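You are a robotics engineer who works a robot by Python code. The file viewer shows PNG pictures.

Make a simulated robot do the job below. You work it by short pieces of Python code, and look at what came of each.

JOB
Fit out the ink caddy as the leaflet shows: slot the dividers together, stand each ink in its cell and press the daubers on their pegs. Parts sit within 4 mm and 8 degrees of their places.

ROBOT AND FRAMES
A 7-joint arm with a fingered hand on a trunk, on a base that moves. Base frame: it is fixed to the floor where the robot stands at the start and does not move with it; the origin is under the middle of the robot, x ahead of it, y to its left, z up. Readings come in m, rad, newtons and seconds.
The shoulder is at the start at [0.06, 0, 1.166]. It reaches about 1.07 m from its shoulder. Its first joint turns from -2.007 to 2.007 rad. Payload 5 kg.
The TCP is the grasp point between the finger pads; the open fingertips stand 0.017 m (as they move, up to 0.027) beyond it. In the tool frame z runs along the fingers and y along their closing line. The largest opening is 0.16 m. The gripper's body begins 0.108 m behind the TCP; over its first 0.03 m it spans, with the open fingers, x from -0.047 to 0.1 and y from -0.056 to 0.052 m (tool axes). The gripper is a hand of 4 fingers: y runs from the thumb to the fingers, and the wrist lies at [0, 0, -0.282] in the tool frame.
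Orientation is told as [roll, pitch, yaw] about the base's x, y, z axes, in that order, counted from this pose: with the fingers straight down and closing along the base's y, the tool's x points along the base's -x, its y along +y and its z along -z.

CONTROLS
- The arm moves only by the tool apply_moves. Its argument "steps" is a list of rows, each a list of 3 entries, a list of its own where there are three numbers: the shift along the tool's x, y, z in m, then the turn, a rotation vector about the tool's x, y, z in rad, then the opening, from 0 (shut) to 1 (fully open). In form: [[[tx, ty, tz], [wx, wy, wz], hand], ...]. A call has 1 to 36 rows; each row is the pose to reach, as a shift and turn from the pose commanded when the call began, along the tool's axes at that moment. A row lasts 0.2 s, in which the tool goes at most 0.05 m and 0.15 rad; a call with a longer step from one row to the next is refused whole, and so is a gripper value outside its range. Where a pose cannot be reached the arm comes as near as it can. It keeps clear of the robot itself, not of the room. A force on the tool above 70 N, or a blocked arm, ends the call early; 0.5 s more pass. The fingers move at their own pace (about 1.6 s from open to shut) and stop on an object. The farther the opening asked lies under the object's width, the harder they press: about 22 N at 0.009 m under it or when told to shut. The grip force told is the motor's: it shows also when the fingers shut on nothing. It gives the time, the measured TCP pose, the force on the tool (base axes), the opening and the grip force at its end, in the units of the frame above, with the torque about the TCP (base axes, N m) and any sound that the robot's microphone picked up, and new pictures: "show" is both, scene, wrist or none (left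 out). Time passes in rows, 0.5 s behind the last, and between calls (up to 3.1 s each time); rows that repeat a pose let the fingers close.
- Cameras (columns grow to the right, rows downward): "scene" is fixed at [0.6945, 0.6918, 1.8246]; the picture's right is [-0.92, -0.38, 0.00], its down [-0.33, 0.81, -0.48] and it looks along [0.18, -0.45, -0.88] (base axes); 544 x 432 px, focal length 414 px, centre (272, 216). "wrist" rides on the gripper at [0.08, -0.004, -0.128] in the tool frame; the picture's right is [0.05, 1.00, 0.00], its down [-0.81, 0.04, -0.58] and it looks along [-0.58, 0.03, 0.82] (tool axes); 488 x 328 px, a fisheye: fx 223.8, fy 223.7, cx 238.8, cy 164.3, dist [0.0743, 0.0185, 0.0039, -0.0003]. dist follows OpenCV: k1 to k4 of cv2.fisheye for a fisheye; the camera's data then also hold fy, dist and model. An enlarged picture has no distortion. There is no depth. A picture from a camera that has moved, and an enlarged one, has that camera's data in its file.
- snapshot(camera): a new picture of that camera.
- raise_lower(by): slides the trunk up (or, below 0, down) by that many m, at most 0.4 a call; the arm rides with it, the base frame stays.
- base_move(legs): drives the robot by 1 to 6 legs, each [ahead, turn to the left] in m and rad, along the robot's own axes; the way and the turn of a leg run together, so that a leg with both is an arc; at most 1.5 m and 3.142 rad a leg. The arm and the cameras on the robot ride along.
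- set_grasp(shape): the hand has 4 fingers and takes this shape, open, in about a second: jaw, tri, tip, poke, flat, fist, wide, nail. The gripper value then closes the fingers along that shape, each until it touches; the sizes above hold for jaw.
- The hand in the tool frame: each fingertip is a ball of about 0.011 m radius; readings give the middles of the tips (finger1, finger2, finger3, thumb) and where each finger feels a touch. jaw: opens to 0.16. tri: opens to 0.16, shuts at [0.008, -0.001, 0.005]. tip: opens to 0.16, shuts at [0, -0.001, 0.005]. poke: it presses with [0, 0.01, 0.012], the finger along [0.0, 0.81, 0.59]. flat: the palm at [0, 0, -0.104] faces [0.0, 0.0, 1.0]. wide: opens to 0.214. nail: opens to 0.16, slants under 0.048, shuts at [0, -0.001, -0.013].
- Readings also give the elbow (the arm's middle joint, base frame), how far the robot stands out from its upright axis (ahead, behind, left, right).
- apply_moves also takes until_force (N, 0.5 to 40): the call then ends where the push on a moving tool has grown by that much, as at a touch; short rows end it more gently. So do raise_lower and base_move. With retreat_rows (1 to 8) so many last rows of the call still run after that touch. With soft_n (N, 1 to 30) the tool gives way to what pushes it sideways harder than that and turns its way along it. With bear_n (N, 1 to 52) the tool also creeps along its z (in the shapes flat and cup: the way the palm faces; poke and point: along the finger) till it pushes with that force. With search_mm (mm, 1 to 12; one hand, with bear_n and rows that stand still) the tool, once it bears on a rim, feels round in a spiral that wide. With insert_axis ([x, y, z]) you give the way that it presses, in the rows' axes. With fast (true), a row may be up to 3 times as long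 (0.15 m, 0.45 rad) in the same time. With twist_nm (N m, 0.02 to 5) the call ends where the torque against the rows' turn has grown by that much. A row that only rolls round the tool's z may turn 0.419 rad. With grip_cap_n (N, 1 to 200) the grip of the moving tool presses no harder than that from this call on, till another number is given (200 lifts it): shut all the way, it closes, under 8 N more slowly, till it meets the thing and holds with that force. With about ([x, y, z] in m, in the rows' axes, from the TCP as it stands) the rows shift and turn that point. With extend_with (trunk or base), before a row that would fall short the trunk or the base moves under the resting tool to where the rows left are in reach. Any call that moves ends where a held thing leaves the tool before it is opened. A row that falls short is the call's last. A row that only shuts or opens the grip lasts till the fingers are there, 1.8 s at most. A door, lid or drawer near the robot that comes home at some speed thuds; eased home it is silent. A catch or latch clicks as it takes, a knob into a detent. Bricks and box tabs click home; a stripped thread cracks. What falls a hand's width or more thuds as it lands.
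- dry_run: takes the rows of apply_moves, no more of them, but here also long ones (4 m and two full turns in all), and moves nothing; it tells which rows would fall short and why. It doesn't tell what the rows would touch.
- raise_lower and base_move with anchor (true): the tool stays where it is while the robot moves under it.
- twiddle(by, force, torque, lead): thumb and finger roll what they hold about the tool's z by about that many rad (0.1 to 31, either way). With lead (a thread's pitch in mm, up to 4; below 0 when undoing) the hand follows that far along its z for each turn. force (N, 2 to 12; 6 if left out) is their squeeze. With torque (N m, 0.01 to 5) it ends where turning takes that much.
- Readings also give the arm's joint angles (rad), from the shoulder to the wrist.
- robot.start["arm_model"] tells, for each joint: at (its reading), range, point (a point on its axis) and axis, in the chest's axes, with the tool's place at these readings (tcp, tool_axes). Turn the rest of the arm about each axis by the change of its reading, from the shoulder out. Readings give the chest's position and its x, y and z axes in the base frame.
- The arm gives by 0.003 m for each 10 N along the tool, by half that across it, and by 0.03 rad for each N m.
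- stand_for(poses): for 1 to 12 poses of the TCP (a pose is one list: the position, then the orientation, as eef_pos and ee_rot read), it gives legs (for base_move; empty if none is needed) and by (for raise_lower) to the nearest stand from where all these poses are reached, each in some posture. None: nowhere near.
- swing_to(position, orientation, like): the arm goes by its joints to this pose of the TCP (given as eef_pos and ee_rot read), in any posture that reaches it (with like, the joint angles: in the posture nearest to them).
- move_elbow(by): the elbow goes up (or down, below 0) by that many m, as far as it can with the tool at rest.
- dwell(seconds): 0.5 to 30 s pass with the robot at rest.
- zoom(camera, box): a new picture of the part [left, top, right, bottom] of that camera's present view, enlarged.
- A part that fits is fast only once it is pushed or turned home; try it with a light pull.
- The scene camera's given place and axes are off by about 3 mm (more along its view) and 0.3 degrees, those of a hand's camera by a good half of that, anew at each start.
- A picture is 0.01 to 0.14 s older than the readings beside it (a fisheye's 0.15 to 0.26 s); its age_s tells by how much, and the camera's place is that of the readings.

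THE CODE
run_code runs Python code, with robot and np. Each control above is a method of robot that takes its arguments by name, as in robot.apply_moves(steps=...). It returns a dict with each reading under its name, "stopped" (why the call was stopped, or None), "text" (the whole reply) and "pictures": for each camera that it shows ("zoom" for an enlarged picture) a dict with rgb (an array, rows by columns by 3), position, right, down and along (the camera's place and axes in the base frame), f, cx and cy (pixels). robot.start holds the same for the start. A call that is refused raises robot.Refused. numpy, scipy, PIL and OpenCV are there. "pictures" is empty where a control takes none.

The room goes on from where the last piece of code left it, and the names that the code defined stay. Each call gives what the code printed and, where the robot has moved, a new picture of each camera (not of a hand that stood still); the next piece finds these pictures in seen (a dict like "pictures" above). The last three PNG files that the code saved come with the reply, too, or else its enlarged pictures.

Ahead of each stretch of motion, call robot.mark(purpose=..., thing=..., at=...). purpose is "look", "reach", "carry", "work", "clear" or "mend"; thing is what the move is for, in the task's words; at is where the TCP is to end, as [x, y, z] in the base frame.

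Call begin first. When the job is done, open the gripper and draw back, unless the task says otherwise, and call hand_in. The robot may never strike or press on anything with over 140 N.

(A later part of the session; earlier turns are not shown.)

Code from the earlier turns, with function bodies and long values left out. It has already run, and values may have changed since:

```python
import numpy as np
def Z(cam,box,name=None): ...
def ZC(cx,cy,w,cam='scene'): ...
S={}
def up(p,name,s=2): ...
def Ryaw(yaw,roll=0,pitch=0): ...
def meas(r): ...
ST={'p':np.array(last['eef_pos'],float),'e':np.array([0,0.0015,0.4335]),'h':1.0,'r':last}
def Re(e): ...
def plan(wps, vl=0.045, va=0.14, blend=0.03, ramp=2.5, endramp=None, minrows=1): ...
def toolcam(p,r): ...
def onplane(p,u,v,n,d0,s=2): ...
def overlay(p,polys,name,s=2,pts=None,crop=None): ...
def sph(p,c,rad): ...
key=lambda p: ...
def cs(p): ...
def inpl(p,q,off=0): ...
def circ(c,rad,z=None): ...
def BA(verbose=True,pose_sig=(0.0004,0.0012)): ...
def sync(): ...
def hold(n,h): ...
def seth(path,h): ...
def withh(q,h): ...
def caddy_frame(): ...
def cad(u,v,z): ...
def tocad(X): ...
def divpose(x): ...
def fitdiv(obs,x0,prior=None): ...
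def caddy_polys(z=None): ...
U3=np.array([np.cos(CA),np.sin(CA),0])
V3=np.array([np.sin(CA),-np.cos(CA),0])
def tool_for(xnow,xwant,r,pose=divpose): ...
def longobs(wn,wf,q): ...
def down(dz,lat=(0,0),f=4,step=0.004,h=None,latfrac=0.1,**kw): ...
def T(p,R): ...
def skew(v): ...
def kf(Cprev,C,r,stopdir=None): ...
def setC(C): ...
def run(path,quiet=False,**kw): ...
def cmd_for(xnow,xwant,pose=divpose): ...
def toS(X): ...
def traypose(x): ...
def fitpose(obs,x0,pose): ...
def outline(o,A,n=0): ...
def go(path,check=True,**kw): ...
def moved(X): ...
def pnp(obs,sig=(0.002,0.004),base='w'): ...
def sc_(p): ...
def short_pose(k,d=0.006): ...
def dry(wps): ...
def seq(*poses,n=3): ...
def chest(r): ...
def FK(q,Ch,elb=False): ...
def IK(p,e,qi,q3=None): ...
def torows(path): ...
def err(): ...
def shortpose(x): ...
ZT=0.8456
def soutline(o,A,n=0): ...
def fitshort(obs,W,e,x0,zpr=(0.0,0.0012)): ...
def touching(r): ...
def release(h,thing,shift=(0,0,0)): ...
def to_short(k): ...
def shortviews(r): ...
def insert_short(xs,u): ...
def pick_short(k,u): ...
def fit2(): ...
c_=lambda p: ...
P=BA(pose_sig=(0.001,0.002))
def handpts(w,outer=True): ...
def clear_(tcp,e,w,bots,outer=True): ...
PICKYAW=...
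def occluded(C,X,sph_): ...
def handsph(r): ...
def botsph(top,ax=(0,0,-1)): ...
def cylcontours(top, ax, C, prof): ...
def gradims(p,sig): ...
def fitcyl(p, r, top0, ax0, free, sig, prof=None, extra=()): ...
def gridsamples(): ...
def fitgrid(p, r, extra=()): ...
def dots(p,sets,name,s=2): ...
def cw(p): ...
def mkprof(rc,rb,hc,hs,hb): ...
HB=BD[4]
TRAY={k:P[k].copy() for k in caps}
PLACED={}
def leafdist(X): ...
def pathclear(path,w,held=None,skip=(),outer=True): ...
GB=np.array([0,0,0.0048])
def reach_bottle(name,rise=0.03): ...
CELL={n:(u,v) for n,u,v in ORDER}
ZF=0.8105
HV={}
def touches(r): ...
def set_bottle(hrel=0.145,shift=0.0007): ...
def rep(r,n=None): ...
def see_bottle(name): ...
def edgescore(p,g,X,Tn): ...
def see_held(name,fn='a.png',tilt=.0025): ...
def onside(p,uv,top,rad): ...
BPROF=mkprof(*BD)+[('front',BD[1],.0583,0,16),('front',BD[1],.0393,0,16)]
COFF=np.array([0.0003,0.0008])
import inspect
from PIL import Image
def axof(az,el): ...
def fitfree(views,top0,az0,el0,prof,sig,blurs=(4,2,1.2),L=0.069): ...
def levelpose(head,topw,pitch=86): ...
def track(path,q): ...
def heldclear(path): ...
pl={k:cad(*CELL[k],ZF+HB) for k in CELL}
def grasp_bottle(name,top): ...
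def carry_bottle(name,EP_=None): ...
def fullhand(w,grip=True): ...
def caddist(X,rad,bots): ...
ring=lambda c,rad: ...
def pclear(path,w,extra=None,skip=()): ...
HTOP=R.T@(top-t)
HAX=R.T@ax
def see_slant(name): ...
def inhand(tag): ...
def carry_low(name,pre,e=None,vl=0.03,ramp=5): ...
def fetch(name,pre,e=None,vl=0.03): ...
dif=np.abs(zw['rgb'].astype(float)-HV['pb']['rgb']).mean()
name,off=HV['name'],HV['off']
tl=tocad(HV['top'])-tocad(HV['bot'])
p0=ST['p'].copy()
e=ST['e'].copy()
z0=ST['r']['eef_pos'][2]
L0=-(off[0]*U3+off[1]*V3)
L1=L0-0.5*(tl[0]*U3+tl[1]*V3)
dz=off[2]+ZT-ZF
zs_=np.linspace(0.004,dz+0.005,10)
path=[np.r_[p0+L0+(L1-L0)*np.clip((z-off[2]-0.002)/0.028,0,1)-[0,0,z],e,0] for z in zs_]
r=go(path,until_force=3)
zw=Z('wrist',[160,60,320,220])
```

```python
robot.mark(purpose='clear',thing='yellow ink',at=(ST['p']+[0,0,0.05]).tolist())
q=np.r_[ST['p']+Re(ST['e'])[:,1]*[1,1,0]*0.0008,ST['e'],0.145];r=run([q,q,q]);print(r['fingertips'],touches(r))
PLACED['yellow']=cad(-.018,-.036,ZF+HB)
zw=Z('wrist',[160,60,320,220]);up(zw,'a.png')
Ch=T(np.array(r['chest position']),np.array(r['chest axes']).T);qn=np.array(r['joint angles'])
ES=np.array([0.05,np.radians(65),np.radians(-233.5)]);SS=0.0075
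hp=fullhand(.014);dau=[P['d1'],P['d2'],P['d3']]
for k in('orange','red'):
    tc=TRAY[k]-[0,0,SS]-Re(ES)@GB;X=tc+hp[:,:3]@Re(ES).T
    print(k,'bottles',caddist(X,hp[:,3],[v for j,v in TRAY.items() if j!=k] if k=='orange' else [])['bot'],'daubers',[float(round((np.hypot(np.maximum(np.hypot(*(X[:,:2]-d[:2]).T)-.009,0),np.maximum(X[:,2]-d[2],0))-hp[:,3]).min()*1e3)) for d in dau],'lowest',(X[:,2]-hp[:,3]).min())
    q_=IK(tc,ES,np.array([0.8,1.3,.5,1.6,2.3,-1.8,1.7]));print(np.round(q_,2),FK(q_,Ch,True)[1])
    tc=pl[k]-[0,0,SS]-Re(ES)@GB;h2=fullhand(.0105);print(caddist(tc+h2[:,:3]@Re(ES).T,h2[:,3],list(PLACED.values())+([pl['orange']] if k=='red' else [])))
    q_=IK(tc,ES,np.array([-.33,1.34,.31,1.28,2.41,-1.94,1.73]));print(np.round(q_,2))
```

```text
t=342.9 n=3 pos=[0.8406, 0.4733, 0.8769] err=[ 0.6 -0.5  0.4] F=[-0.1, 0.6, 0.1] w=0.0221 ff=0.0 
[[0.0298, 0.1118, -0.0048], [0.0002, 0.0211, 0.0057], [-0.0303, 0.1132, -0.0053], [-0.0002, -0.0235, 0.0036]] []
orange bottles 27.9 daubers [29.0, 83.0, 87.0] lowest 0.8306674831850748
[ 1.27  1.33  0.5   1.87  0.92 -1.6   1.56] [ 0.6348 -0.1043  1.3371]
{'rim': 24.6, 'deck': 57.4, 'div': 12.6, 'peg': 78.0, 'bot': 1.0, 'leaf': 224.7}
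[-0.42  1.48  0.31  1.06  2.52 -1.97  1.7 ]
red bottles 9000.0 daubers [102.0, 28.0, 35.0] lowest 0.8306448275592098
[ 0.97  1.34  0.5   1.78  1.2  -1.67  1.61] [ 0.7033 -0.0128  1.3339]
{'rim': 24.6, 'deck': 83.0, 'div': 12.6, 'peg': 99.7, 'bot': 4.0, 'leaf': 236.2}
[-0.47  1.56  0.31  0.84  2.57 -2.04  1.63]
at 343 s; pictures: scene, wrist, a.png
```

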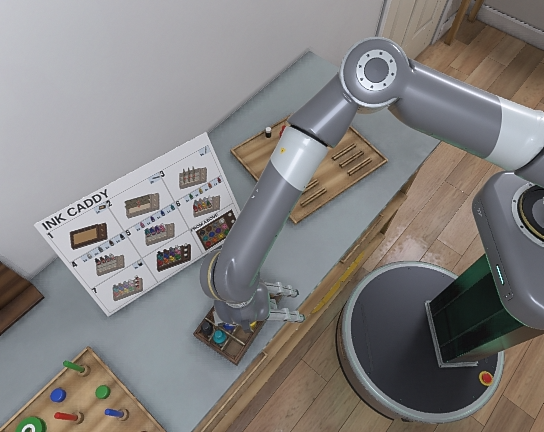

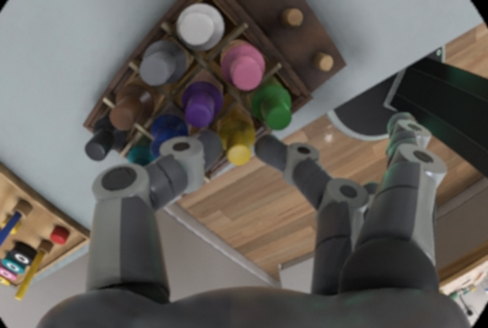

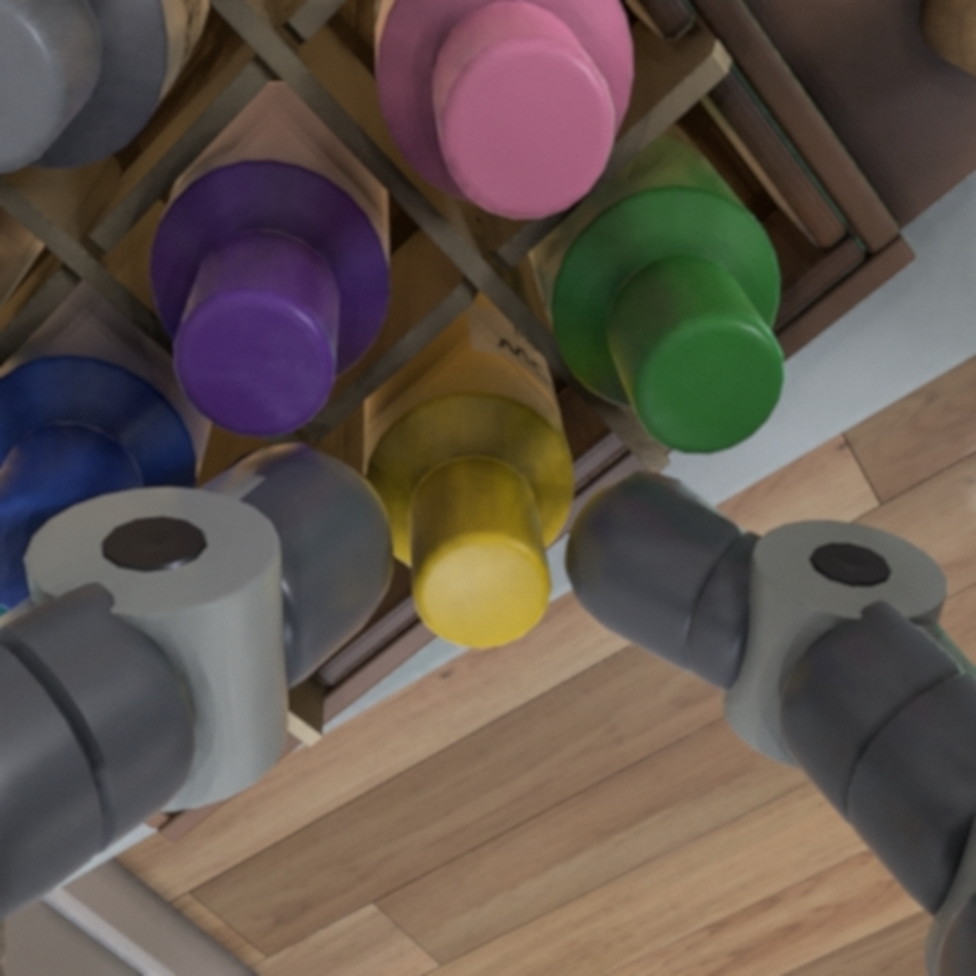

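```python
def reach_slant(name):
    r=ST['r'];global Ch
    Ch=T(np.array(r['chest position']),np.array(r['chest axes']).T);qn=np.array(r['joint angles'])
    e=ES;tgt=TRAY[name]-[0,0,SS]-Re(e)@GB;hov=tgt+[0,0,0.03];p0,e0,h0=ST['p'].copy(),ST['e'].copy(),ST['h']
    wps=[(np.r_[p0[:2],0.94],e0,h0),(np.r_[0.905,0.17,0.955],e0+(e-e0)*.5,h0),(np.r_[tgt[:2],0.94],e,h0),(hov,e,h0)]
    path=plan(wps,vl=0.045,va=0.14,blend=[0.03,0.15,0.03],ramp=4,endramp=5)
    for q in path: q[6]=h0 if (q[2]<p0[2]+.03 and np.linalg.norm(q[:2]-p0[:2])<.05) else 0.18
    Q=track(path,qn);print(len(path),np.round(np.abs(np.diff(Q,axis=0)).max(0),2),Q[:,3].max(),np.round(Q[-1],2))
    ST['p']=path[1][:3].copy()
    try: cl=pclear(path[2:],.0125)
    finally: ST['p']=p0
    print(cl);assert cl['leaf']>15 and cl['bot']>4 and Q[:,3].max()<2.53
    robot.mark(purpose='reach',thing=name+' ink',at=tgt.tolist())
    r=go(path);print(r['joint angles'],touches(r))
    p=cw(Z('wrist',[175,110,305,240]))
    top,ax,sc,X=fitcyl(p,r,TRAY[name],(0,0,-1),[0,1,2],[.004,.004,.001,1,1],prof=BPROF[:7])
    print(name,'seen - map',np.round((top-TRAY[name])*1e3,1),'score',round(sc,2));dots(p,[(X,(0,255,0))],'a.png')
    S['last']=ZC(238,314,110);up(S['last'],'b.png')
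    return top,sc
top,sc=reach_slant('orange')
```

```text
21 [0.04 0.06 0.05 0.06 0.11 0.03 0.05] 2.093030356167402 [ 1.14  1.2   0.37  1.93  0.98 -1.49  1.64]
{'rim': 67.0, 'deck': 88.3, 'div': 55.0, 'peg': 77.4, 'bot': 15.1, 'leaf': 80.4}
t=347.6 n=21 pos=[0.9168, -0.1924, 0.8978] err=[ 1.8  3.1 -1.7] F=[0.1, -0.8, -0.7] w=0.0299 ff=0.0 
[1.105, 1.196, 0.34, 1.922, 0.991, -1.484, 1.655] []
orange seen - map [ 1.2  1.6 -0.2] score 2.38
at 348 s; pictures: scene, wrist, a.png, b.png
```

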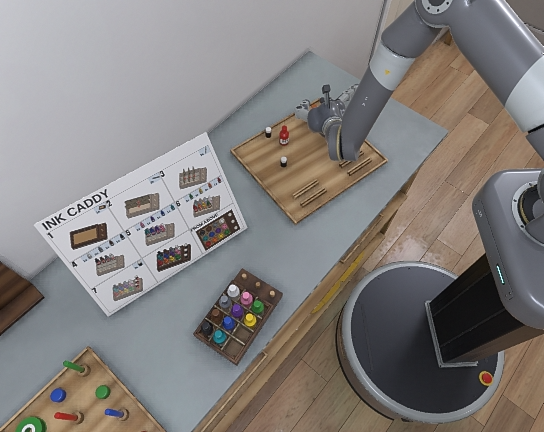

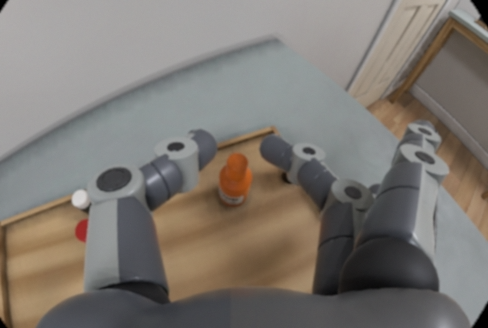

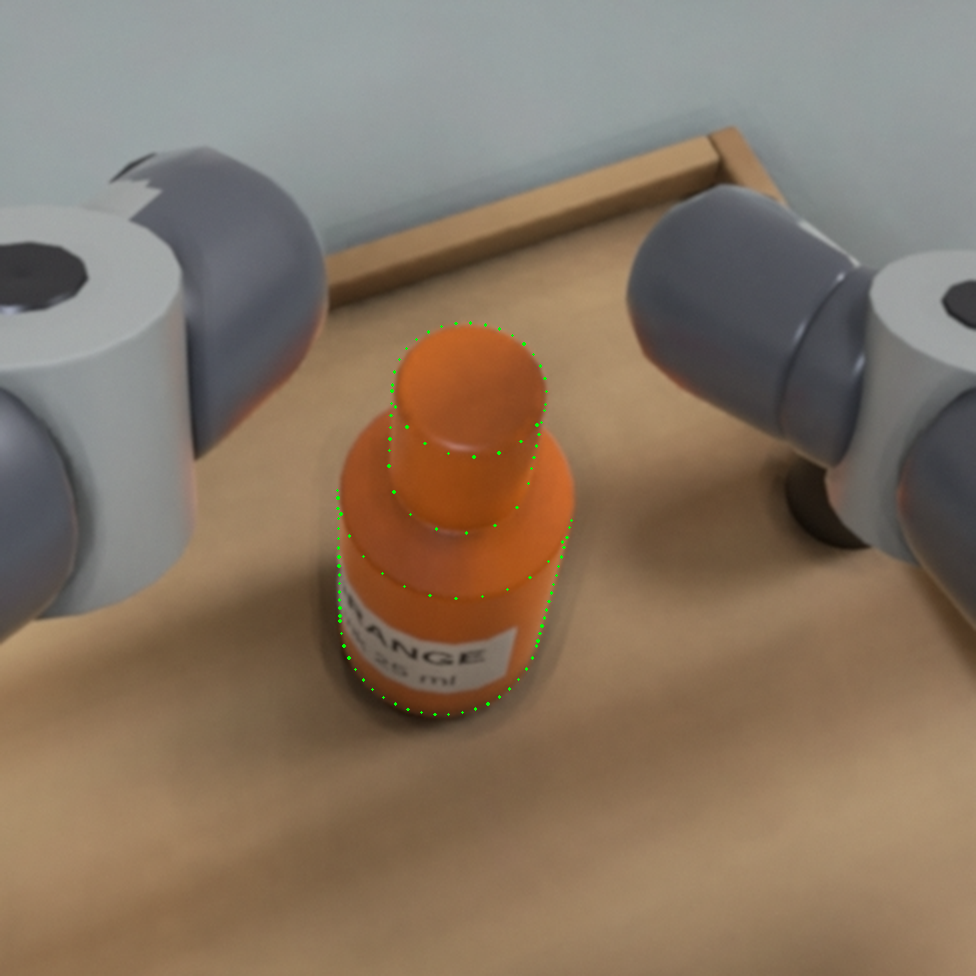

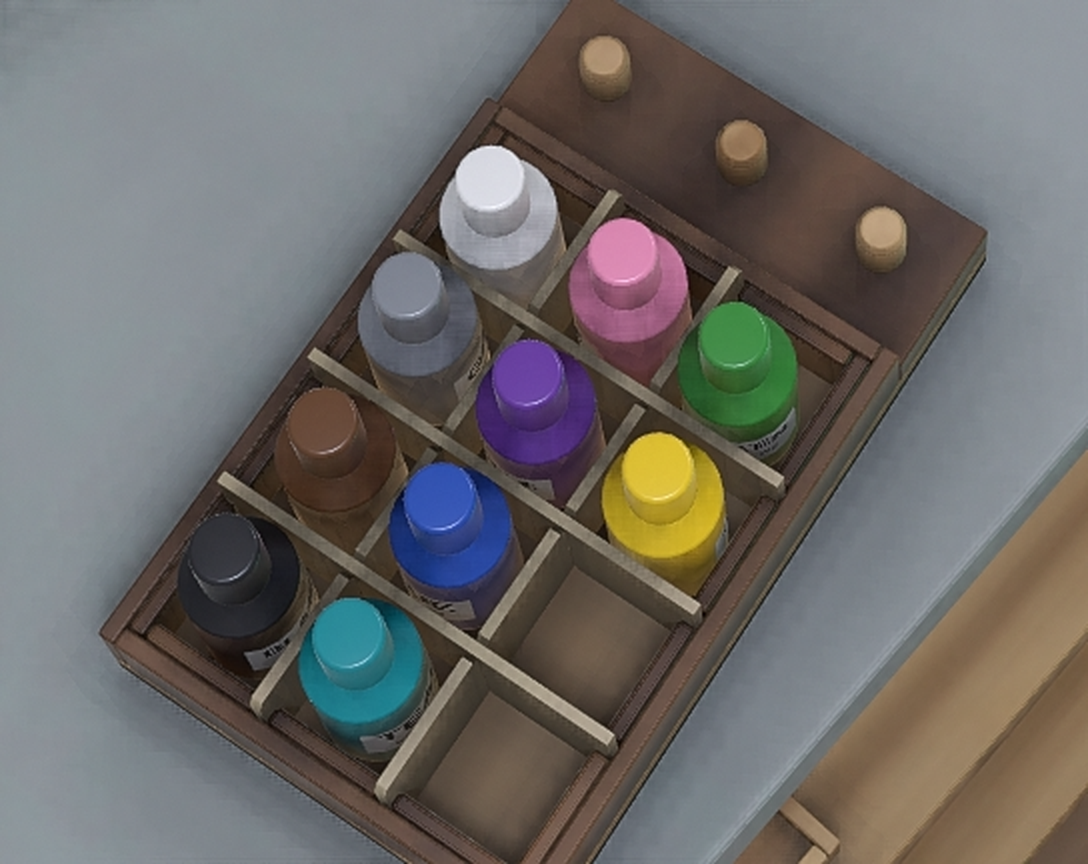

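```python
zz=robot.zoom(camera='wrist',box=[175,110,305,240]);print(zz['text'][:400],[k for k in zz])
pp=zz['pictures']['zoom'];t,R=meas(ST['r']);print(R.T@(pp['position']-t))
print(robot.start['eef_pos'],robot.start['ee_rot'],{k:v for k,v in robot.start['pictures']['wrist'].items() if k!='rgb'} if 'wrist' in robot.start['pictures'] else robot.start['pictures'].keys())
```

```text
3.56 times; it has an f, cx and cy of its own ['stopped', 'text', '3.56 times; it has an f, cx and cy of its own', 'pictures']
[ 0.0796 -0.0026 -0.1275]
[0.4216, -0.3451, 1.0596] [0.001, 0.0, 0.0] {'position': array([ 0.3407, -0.3507,  1.1877]), 'right': array([-0.0537,  0.9986,  0.0008]), 'down': array([0.815 , 0.0435, 0.5779]), 'along': array([ 0.577 ,  0.0317, -0.8162]), 'f': 223.8, 'cx': 238.8, 'cy': 164.3, 'fy': 223.7, 'dist': array([ 0.0743,  0.0185,  0.0039, -0.0003]), 'model': 'fisheye', 'age_s': 0.218}
at 348 s; pictures: 528_zoom.png
```

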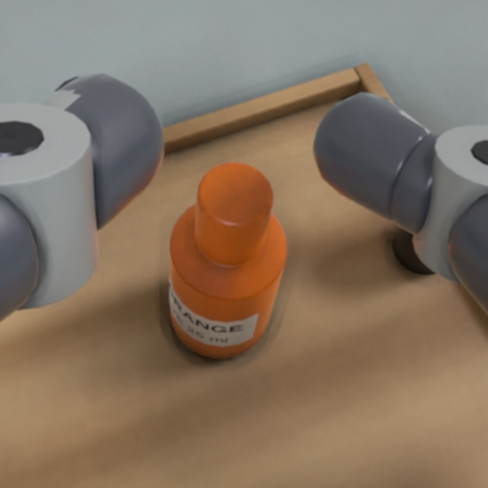

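```python
w0=robot.start['pictures']['wrist'];R0=Ryaw(0,0.001,0);RM=R0.T@np.array([w0['right'],w0['down'],w0['along']]).T;TM=np.array([0.0802,-0.004,-0.128])
def toolcam():
    p=robot.snapshot(camera='wrist')['pictures']['wrist'];R=np.array([p['right'],p['down'],p['along']]).T@RM.T
    return np.array(p['position'])-R@TM,R
def down_slant(name,top):
    t,R=toolcam();d=top-[0,0,SS]-(t+R@GB);d[2]=0.5*d[2]+0.5*(TRAY[name][2]-SS-(ST['p']+err()*.5+Re(ST['e'])@GB)[2])
    r=go(seth(plan([(ST['p']+d,ST['e'],.18)],vl=0.008,ramp=1),.18),until_force=3)
    if r['stopped'] or touching(r): raise RuntimeError('stopped on the way down')
    t,R=toolcam();p=cw(Z('wrist',[180,100,300,220]))
    top,ax,sc,X=fitcyl(p,r,top,(0,0,-1),[0,1,2],[.003,.003,.0015,1,1],prof=BPROF[:7]);dots(p,[(X,(0,255,0))],'c.png')
    o=top-(t+R@GB);f=np.array([np.cos(ST['e'][2]+np.pi),np.sin(ST['e'][2]+np.pi),0]);y=np.array([f[1],-f[0],0])
    print('cap top from pinch centre: forward, finger side, up',np.round([o@f*1e3,o@y*1e3,o[2]*1e3],1),round(sc,2));return o,f,y
o,f_,y_=down_slant('orange',top)
```

```text
t=349.1 n=4 pos=[0.9158, -0.1965, 0.8694] err=[ 0.5 -0.5 -1.1] F=[-0.3, 0.1, 0.3] w=0.0299 ff=0.1 
cap top from pinch centre: forward, finger side, up [-1.7 -0.6  5.6] 2.45
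at 349 s; pictures: scene, wrist, c.png
```

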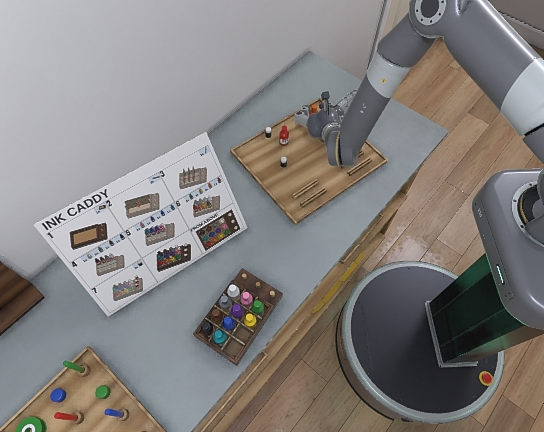

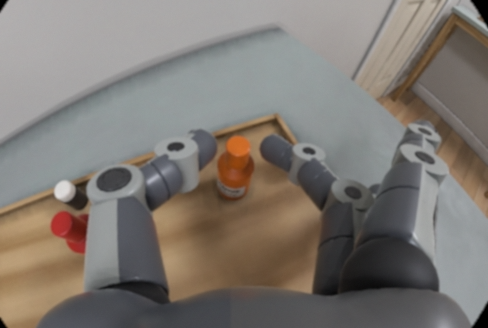

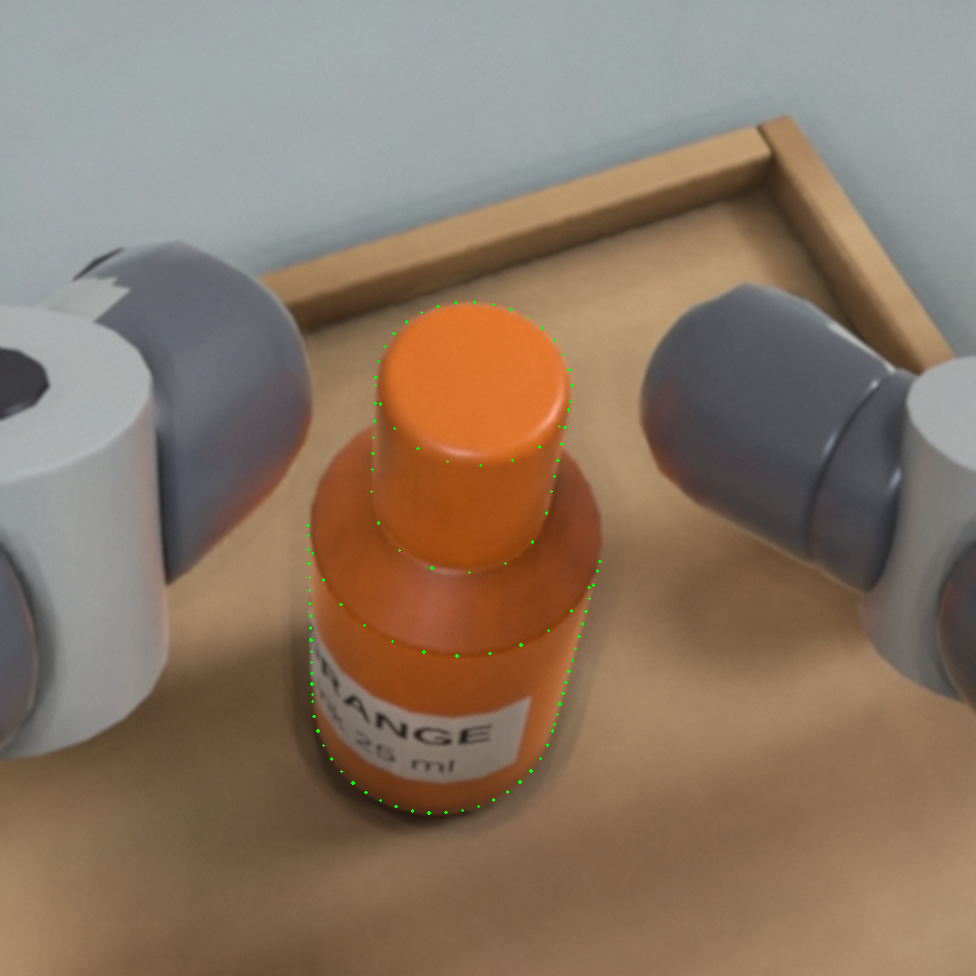

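```python
def close_slant(o,f,y):
    d=f*(o@f+0.0005)+y*(o@y)+[0,0,o[2]-SS]
    if np.linalg.norm(d)>0.0015:
        q=np.r_[ST['p']+d,ST['e'],.18];q2=q.copy();q2[6]=0;r=run([q,q2,q2],grip_cap_n=8)
    else: r=run(hold(2,0),grip_cap_n=8)
    print(r['fingertips'])
    if not(0.009<r['width']<0.02 and r['finger_force']>5): raise RuntimeError('no grip')
    global HTOP,HAX
    t,R=toolcam();p=cw(Z('wrist',[180,100,300,220]))
    top,ax,sc,X=fitcyl(p,r,t+R@GB+[0,0,SS],(0,0,-1),[0,1,2,3,4],[.002,.002,.002,.002,.002],prof=BPROF[:7])
    HTOP=R.T@(top-t);HAX=R.T@ax;print('in hand',np.round(HTOP*1e3,1),np.round(HAX,3),round(sc,2))
def carry_slant(name,pre,vl=0.033):
    u,v=CELL[name];p0,e=ST['p'].copy(),ST['e'].copy();TRAY.pop(name,None);foot=Re(e)@(HTOP+HAX*HB)
    pts=[np.array(x,float) for x in pre]+[cad(-.125,-.075,.858),cad(u+0.007,-.079,.859),cad(u+COFF[0],v+COFF[1],ZT+0.009)]
    start=[np.r_[p0+[0,0,z],e,0] for z in(0.001,0.003,0.006)]
    ST['p']=start[-1][:3].copy()
    try: path=start+plan([(x-foot,e,0) for x in pts],vl=vl,va=0.1,blend=[0.02]+[0.08]*(len(pre)-1)+[0.04,0.02],ramp=5,endramp=8)
    finally: ST['p']=p0
    ex=np.array([np.r_[HTOP+HAX*s_,.0085 if s_<.022 else .0146] for s_ in np.linspace(0.005,HB-.01,8)])
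    Q=track(path,np.array(ST['r']['joint angles']));cl=pclear(path,.006,ex);print('rows',len(path),cl,Q[:,3].max())
    if cl['leaf']<15 or cl['bot']<3.5 or len(path)>36 or Q[:,3].max()>2.53: raise RuntimeError('path too tight')
    robot.mark(purpose='carry',thing=name+' ink',at=(cad(u,v,ZF)-foot).tolist())
    r=go(path);print(r['fingertips'],r['joint angles'])
    if not(0.009<r['width']<0.02): raise RuntimeError('lost')
close_slant(o,f_,y_)
carry_slant('orange',[(0.917,-0.193,0.836),(0.895,-0.02,0.842),(0.868,0.2,0.85)])
off=see_slant('orange')
```

```text
t=350.9 n=3 pos=[0.9163, -0.195, 0.8684] err=[ 1.2 -0.3  0.2] F=[-0.4, 0.3, 0.6] w=0.0146 ff=8.4 
   | touch: [-, [-0.001, 0.0068, 0.0044], -, [-0.0007, -0.0102, 0.0026]]
[[0.0295, 0.1055, 0.0001], [0.0002, 0.0149, 0.0056], [-0.0297, 0.1084, -0.0023], [0.0006, -0.0202, 0.0033]]
in hand [ 6.6 -1.  -0. ] [-0.908 -0.017  0.418] 2.56
rows 33 {'rim': 16.4, 'deck': 29.7, 'div': 10.0, 'peg': 23.9, 'bot': 7.9, 'leaf': 97.6} 2.0718342942527577
t=357.8 n=33 pos=[0.8442, 0.5122, 0.9176] err=[-0.8  2.3  0.1] F=[-1.1, 0.8, 0.1] w=0.0138 ff=8.3 
   | touch: [-, [-0.0015, 0.0075, 0.0042], -, [-0.0015, -0.0089, 0.0033]]
[[0.0295, 0.1038, 0.0022], [-0.0001, 0.016, 0.0057], [-0.0303, 0.1003, 0.0034], [-0.0002, -0.0192, 0.003]] [-0.215, 1.491, 0.674, 1.145, 2.407, -2.314, 1.937]
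in hand [7.5 0.1 0.7] [-0.908 -0.036  0.417] 2.7000829692092854 tilt [-1.  -0.6 68.9] grid [ 0.9  2.4 -0.2] 0.48725874627739213 off [ 0.9 -1.8  9.8]
at 358 s; pictures: scene, wrist, a.png, b.png, c.png
```

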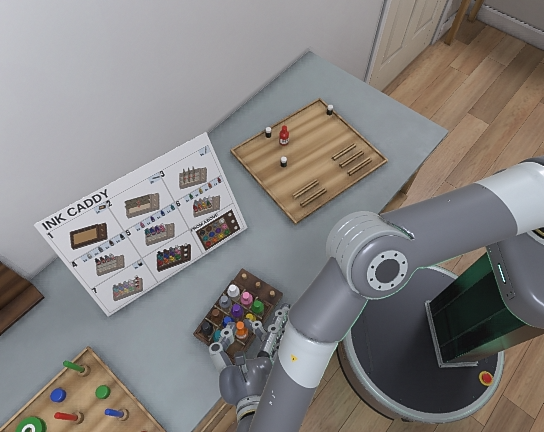

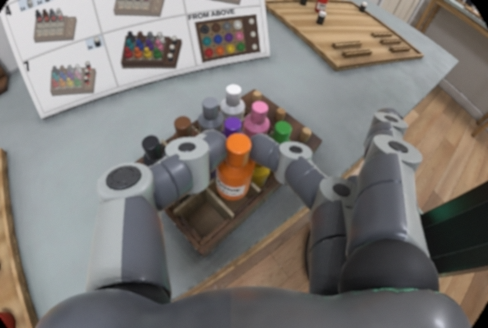

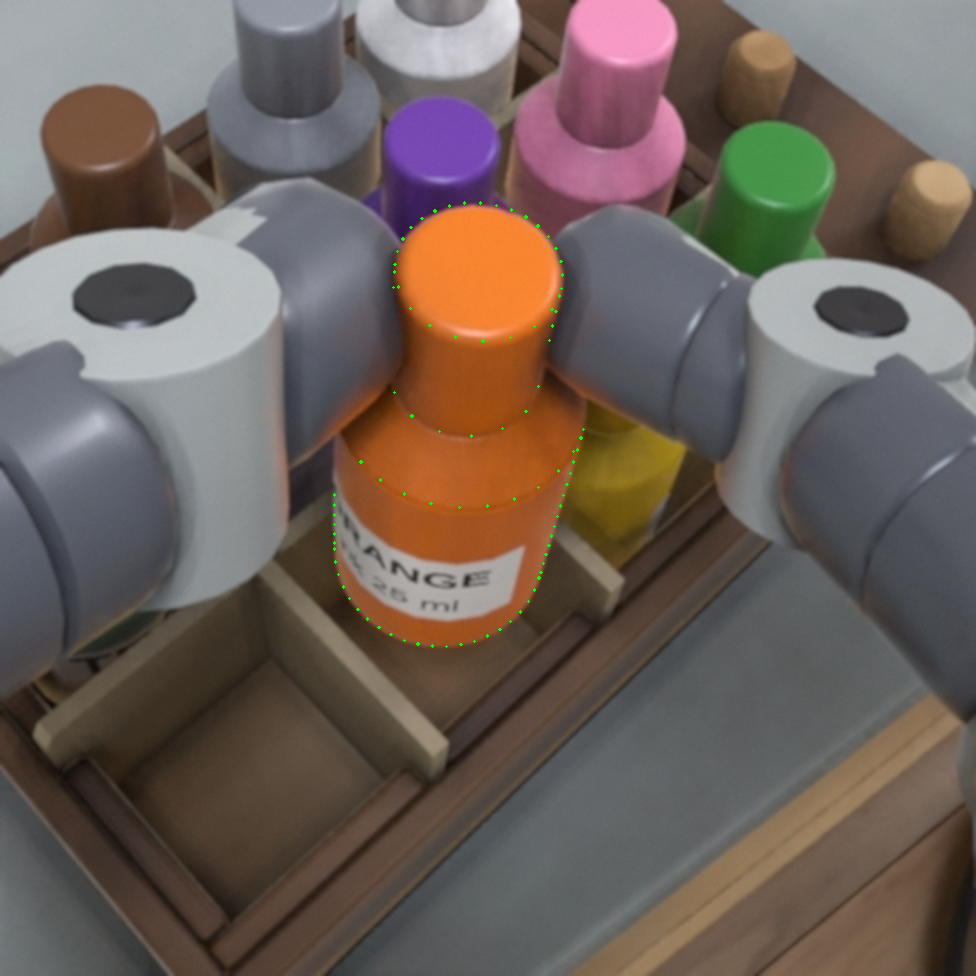

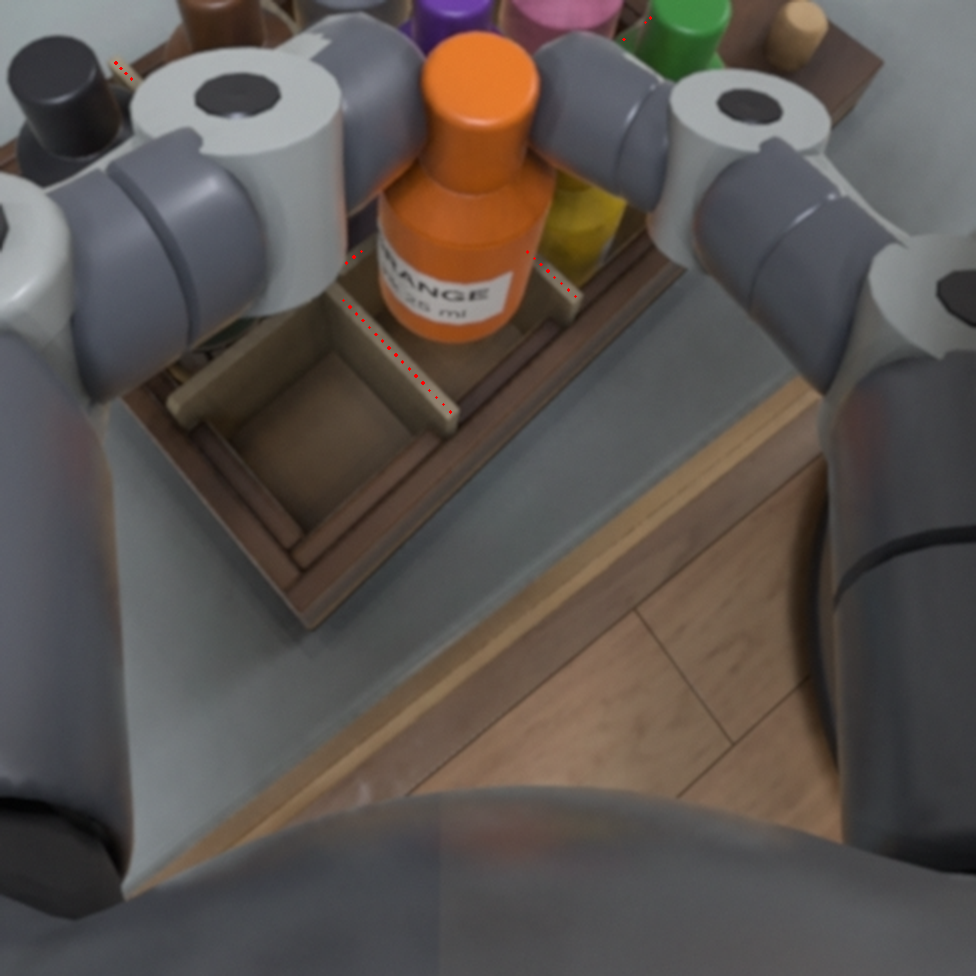

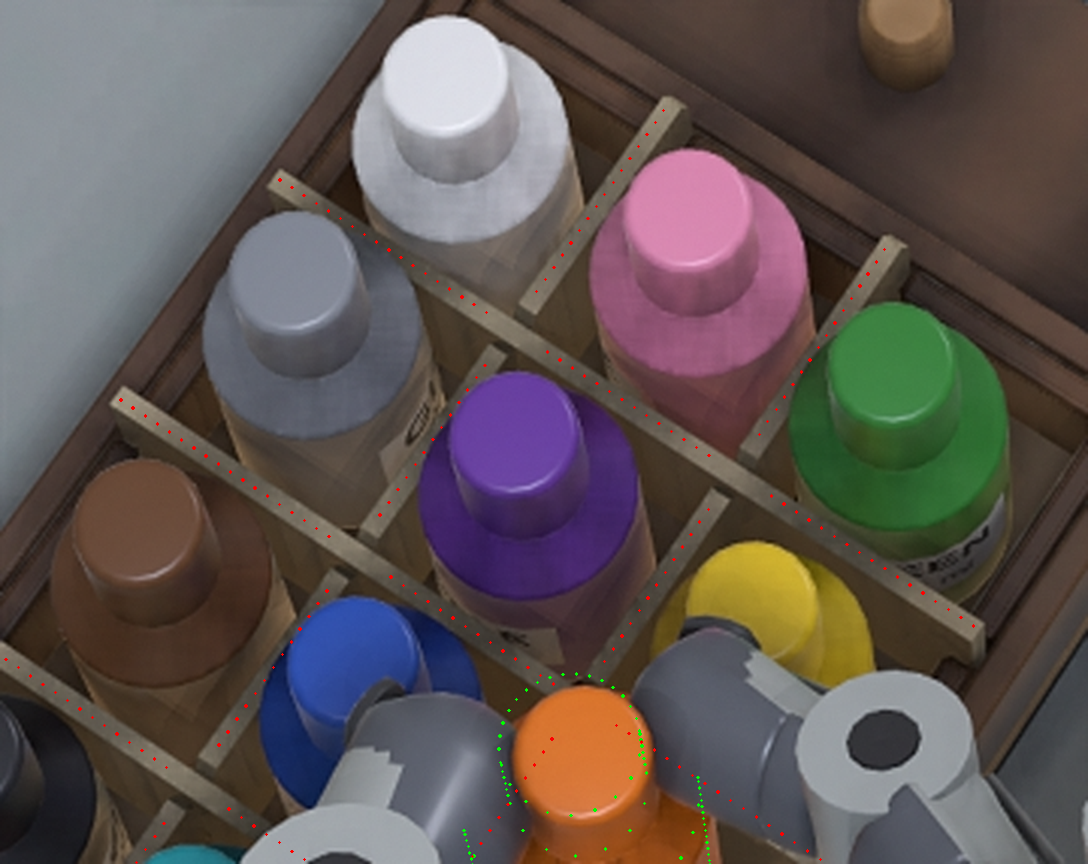

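```python
def set_slant(name,lat,h):
    p0=ST['p'].copy();e=ST['e'].copy();L=lat[0]*U3+lat[1]*V3;z0=ST['r']['eef_pos'][2];dz=h+ZT-ZF
    first=np.r_[p0+L-[0,0,0.003],e,0];n=9
    path=[first]+[np.r_[first[:3]-[0,0,(dz+0.002)*(i+1)/n],e,0] for i in range(n)]
    r=go(path,until_force=3);went=z0-r['eef_pos'][2];print('went',went,'of',dz,touches(r))
    if abs(went-dz)>0.004: raise RuntimeError('not on the floor')
    robot.mark(purpose='clear',thing=name+' ink',at=(ST['p']+[0,0,0.05]).tolist())
    q=np.r_[ST['p'],ST['e'],0.15];r=run([q,q,q]);print(r['fingertips'],touches(r))
    PLACED[name]=cad(*CELL[name],ZF+HB)
try: set_slant('orange',(-.0012,.0012),off[2])
finally: zw=Z('wrist',[170,105,310,245]);up(zw,'a.png');zs=ZC(238,322,60);up(zs,'c.png')
```

```text
t=360.7 n=10 pos=[0.8455, 0.509, 0.8717] err=[-0.3  0.2  0. ] F=[-0.4, -0.6, 0.5] w=0.0139 ff=7.5 STOP stopped in row 10: the force on the tool
   | touch: [-, [-0.0013, 0.0081, 0.0041], -, [0.0001, -0.0092, 0.0035]]
went 0.04589999999999994 of 0.04487133974120816 [array([-0.0013,  0.0081,  0.0041]), array([ 0.0001, -0.0092,  0.0035])]
t=362.0 n=3 pos=[0.845, 0.5089, 0.8713] err=[-0.8  0.1 -0.4] F=[-0.5, 0.4, -0.4] w=0.0234 ff=0.1 
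[[0.0294, 0.1083, -0.0009], [0.0, 0.0223, 0.0054], [-0.0296, 0.1053, -0.0006], [0.0003, -0.0232, 0.0029]] []
at 362 s; pictures: scene, wrist, a.png, c.png
```

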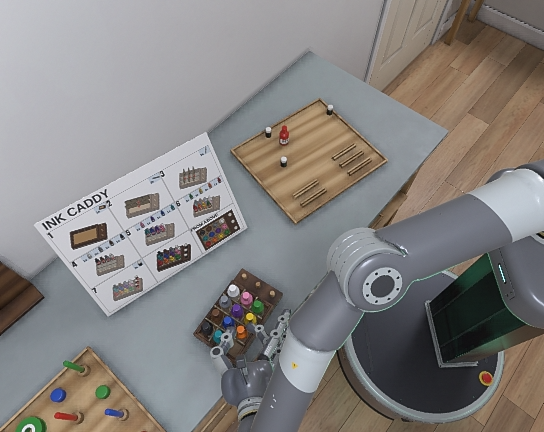

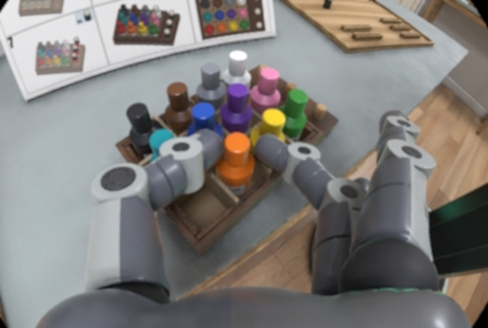

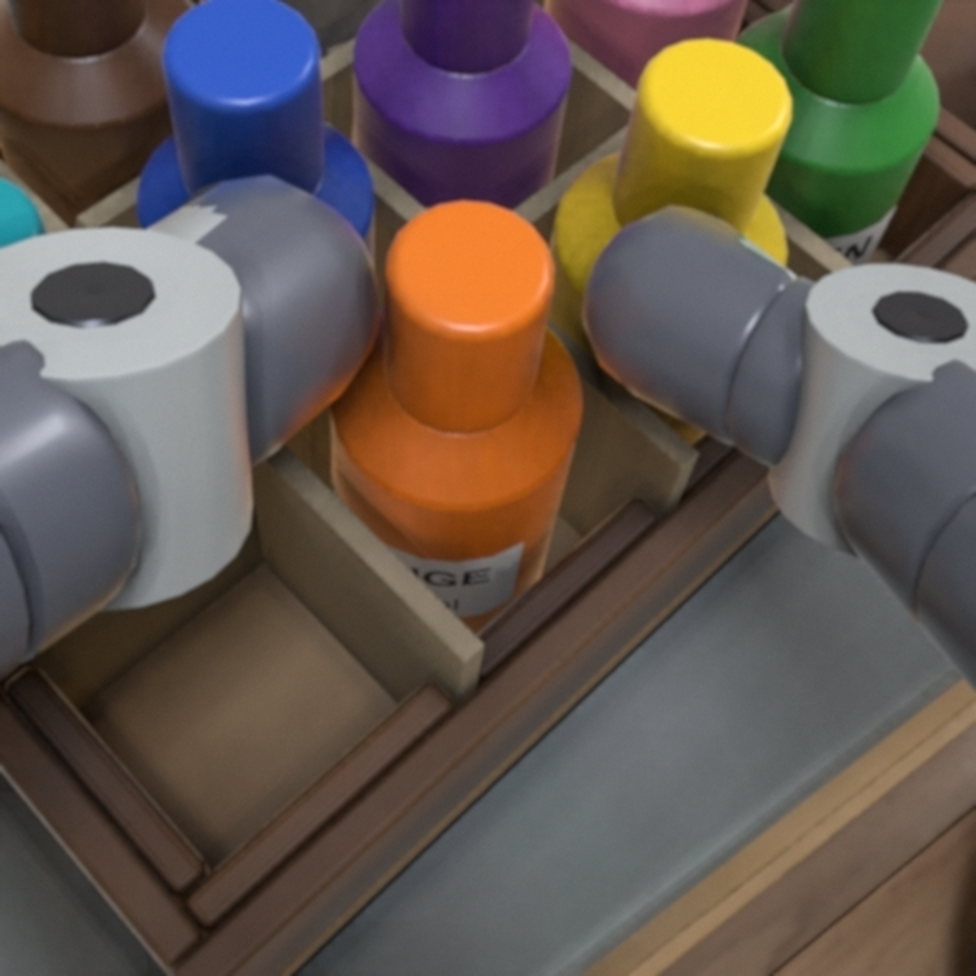

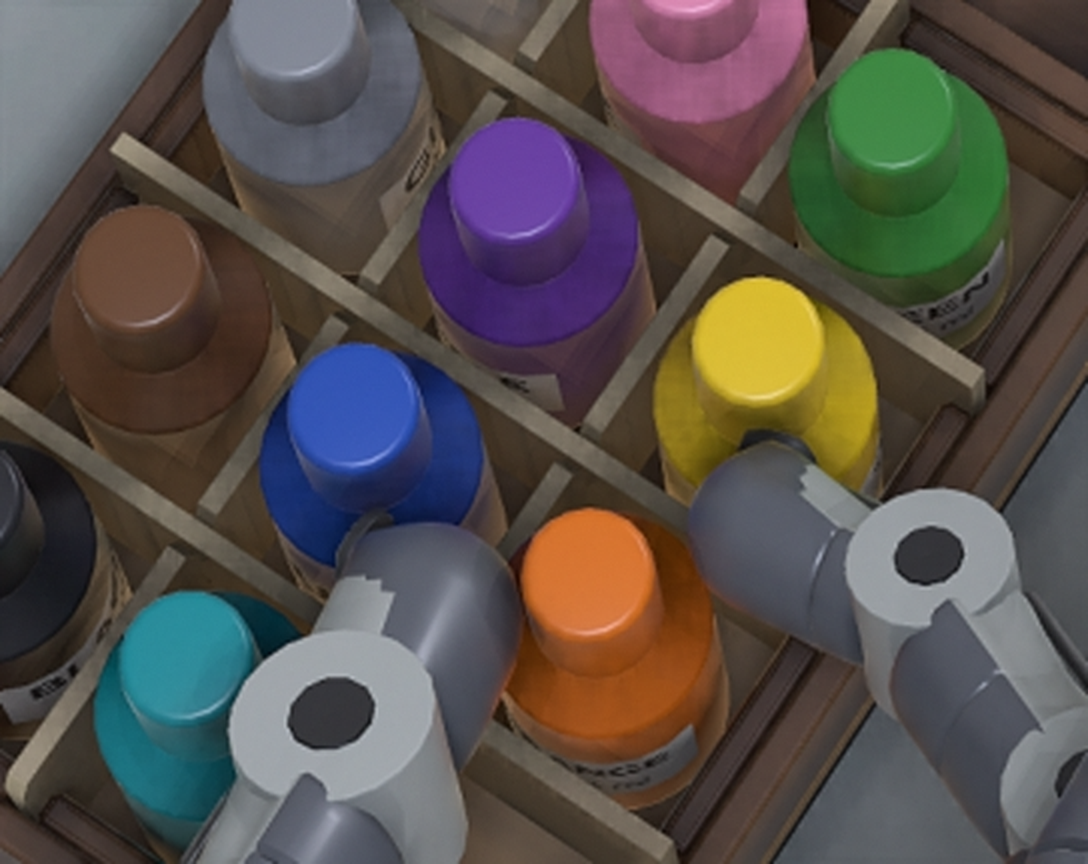

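```python
exec(inspect.getsource(reach_slant).replace("(np.r_[p0[:2],0.94],e0,h0)","(np.r_[p0[:2]-0.015*f_[:2],0.94],e0,h0)"))
top,sc=reach_slant('red')
assert sc>1.5 and np.abs(top-TRAY['red']).max()<0.005
o,f_,y_=down_slant('red',top+f_*(-0.0012))
```

```text
20 [0.09 0.07 0.02 0.16 0.11 0.08 0.07] 1.9804179471779697 [ 0.97  1.28  0.5   1.82  1.22 -1.65  1.61]
{'rim': 65.0, 'deck': 82.0, 'div': 53.1, 'peg': 76.8, 'bot': 15.1, 'leaf': 66.2}
t=366.4 n=20 pos=[0.9714, -0.0813, 0.8977] err=[ 0.9  1.4 -1.7] F=[-0.1, 0.1, 0.1] w=0.0277 ff=0.1 
[0.983, 1.29, 0.518, 1.822, 1.22, -1.665, 1.597] []
red seen - map [-0.5  3.2 -0.5] score 2.37
t=368.0 n=5 pos=[0.9702, -0.08, 0.8693] err=[ 2.  -1.   0.3] F=[0.0, 0.0, -0.4] w=0.0277 ff=0.0 
cap top from pinch centre: forward, finger side, up [ 0.9 -0.3  6.2] 2.4
at 368 s; pictures: scene, wrist, a.png, b.png, c.png
```

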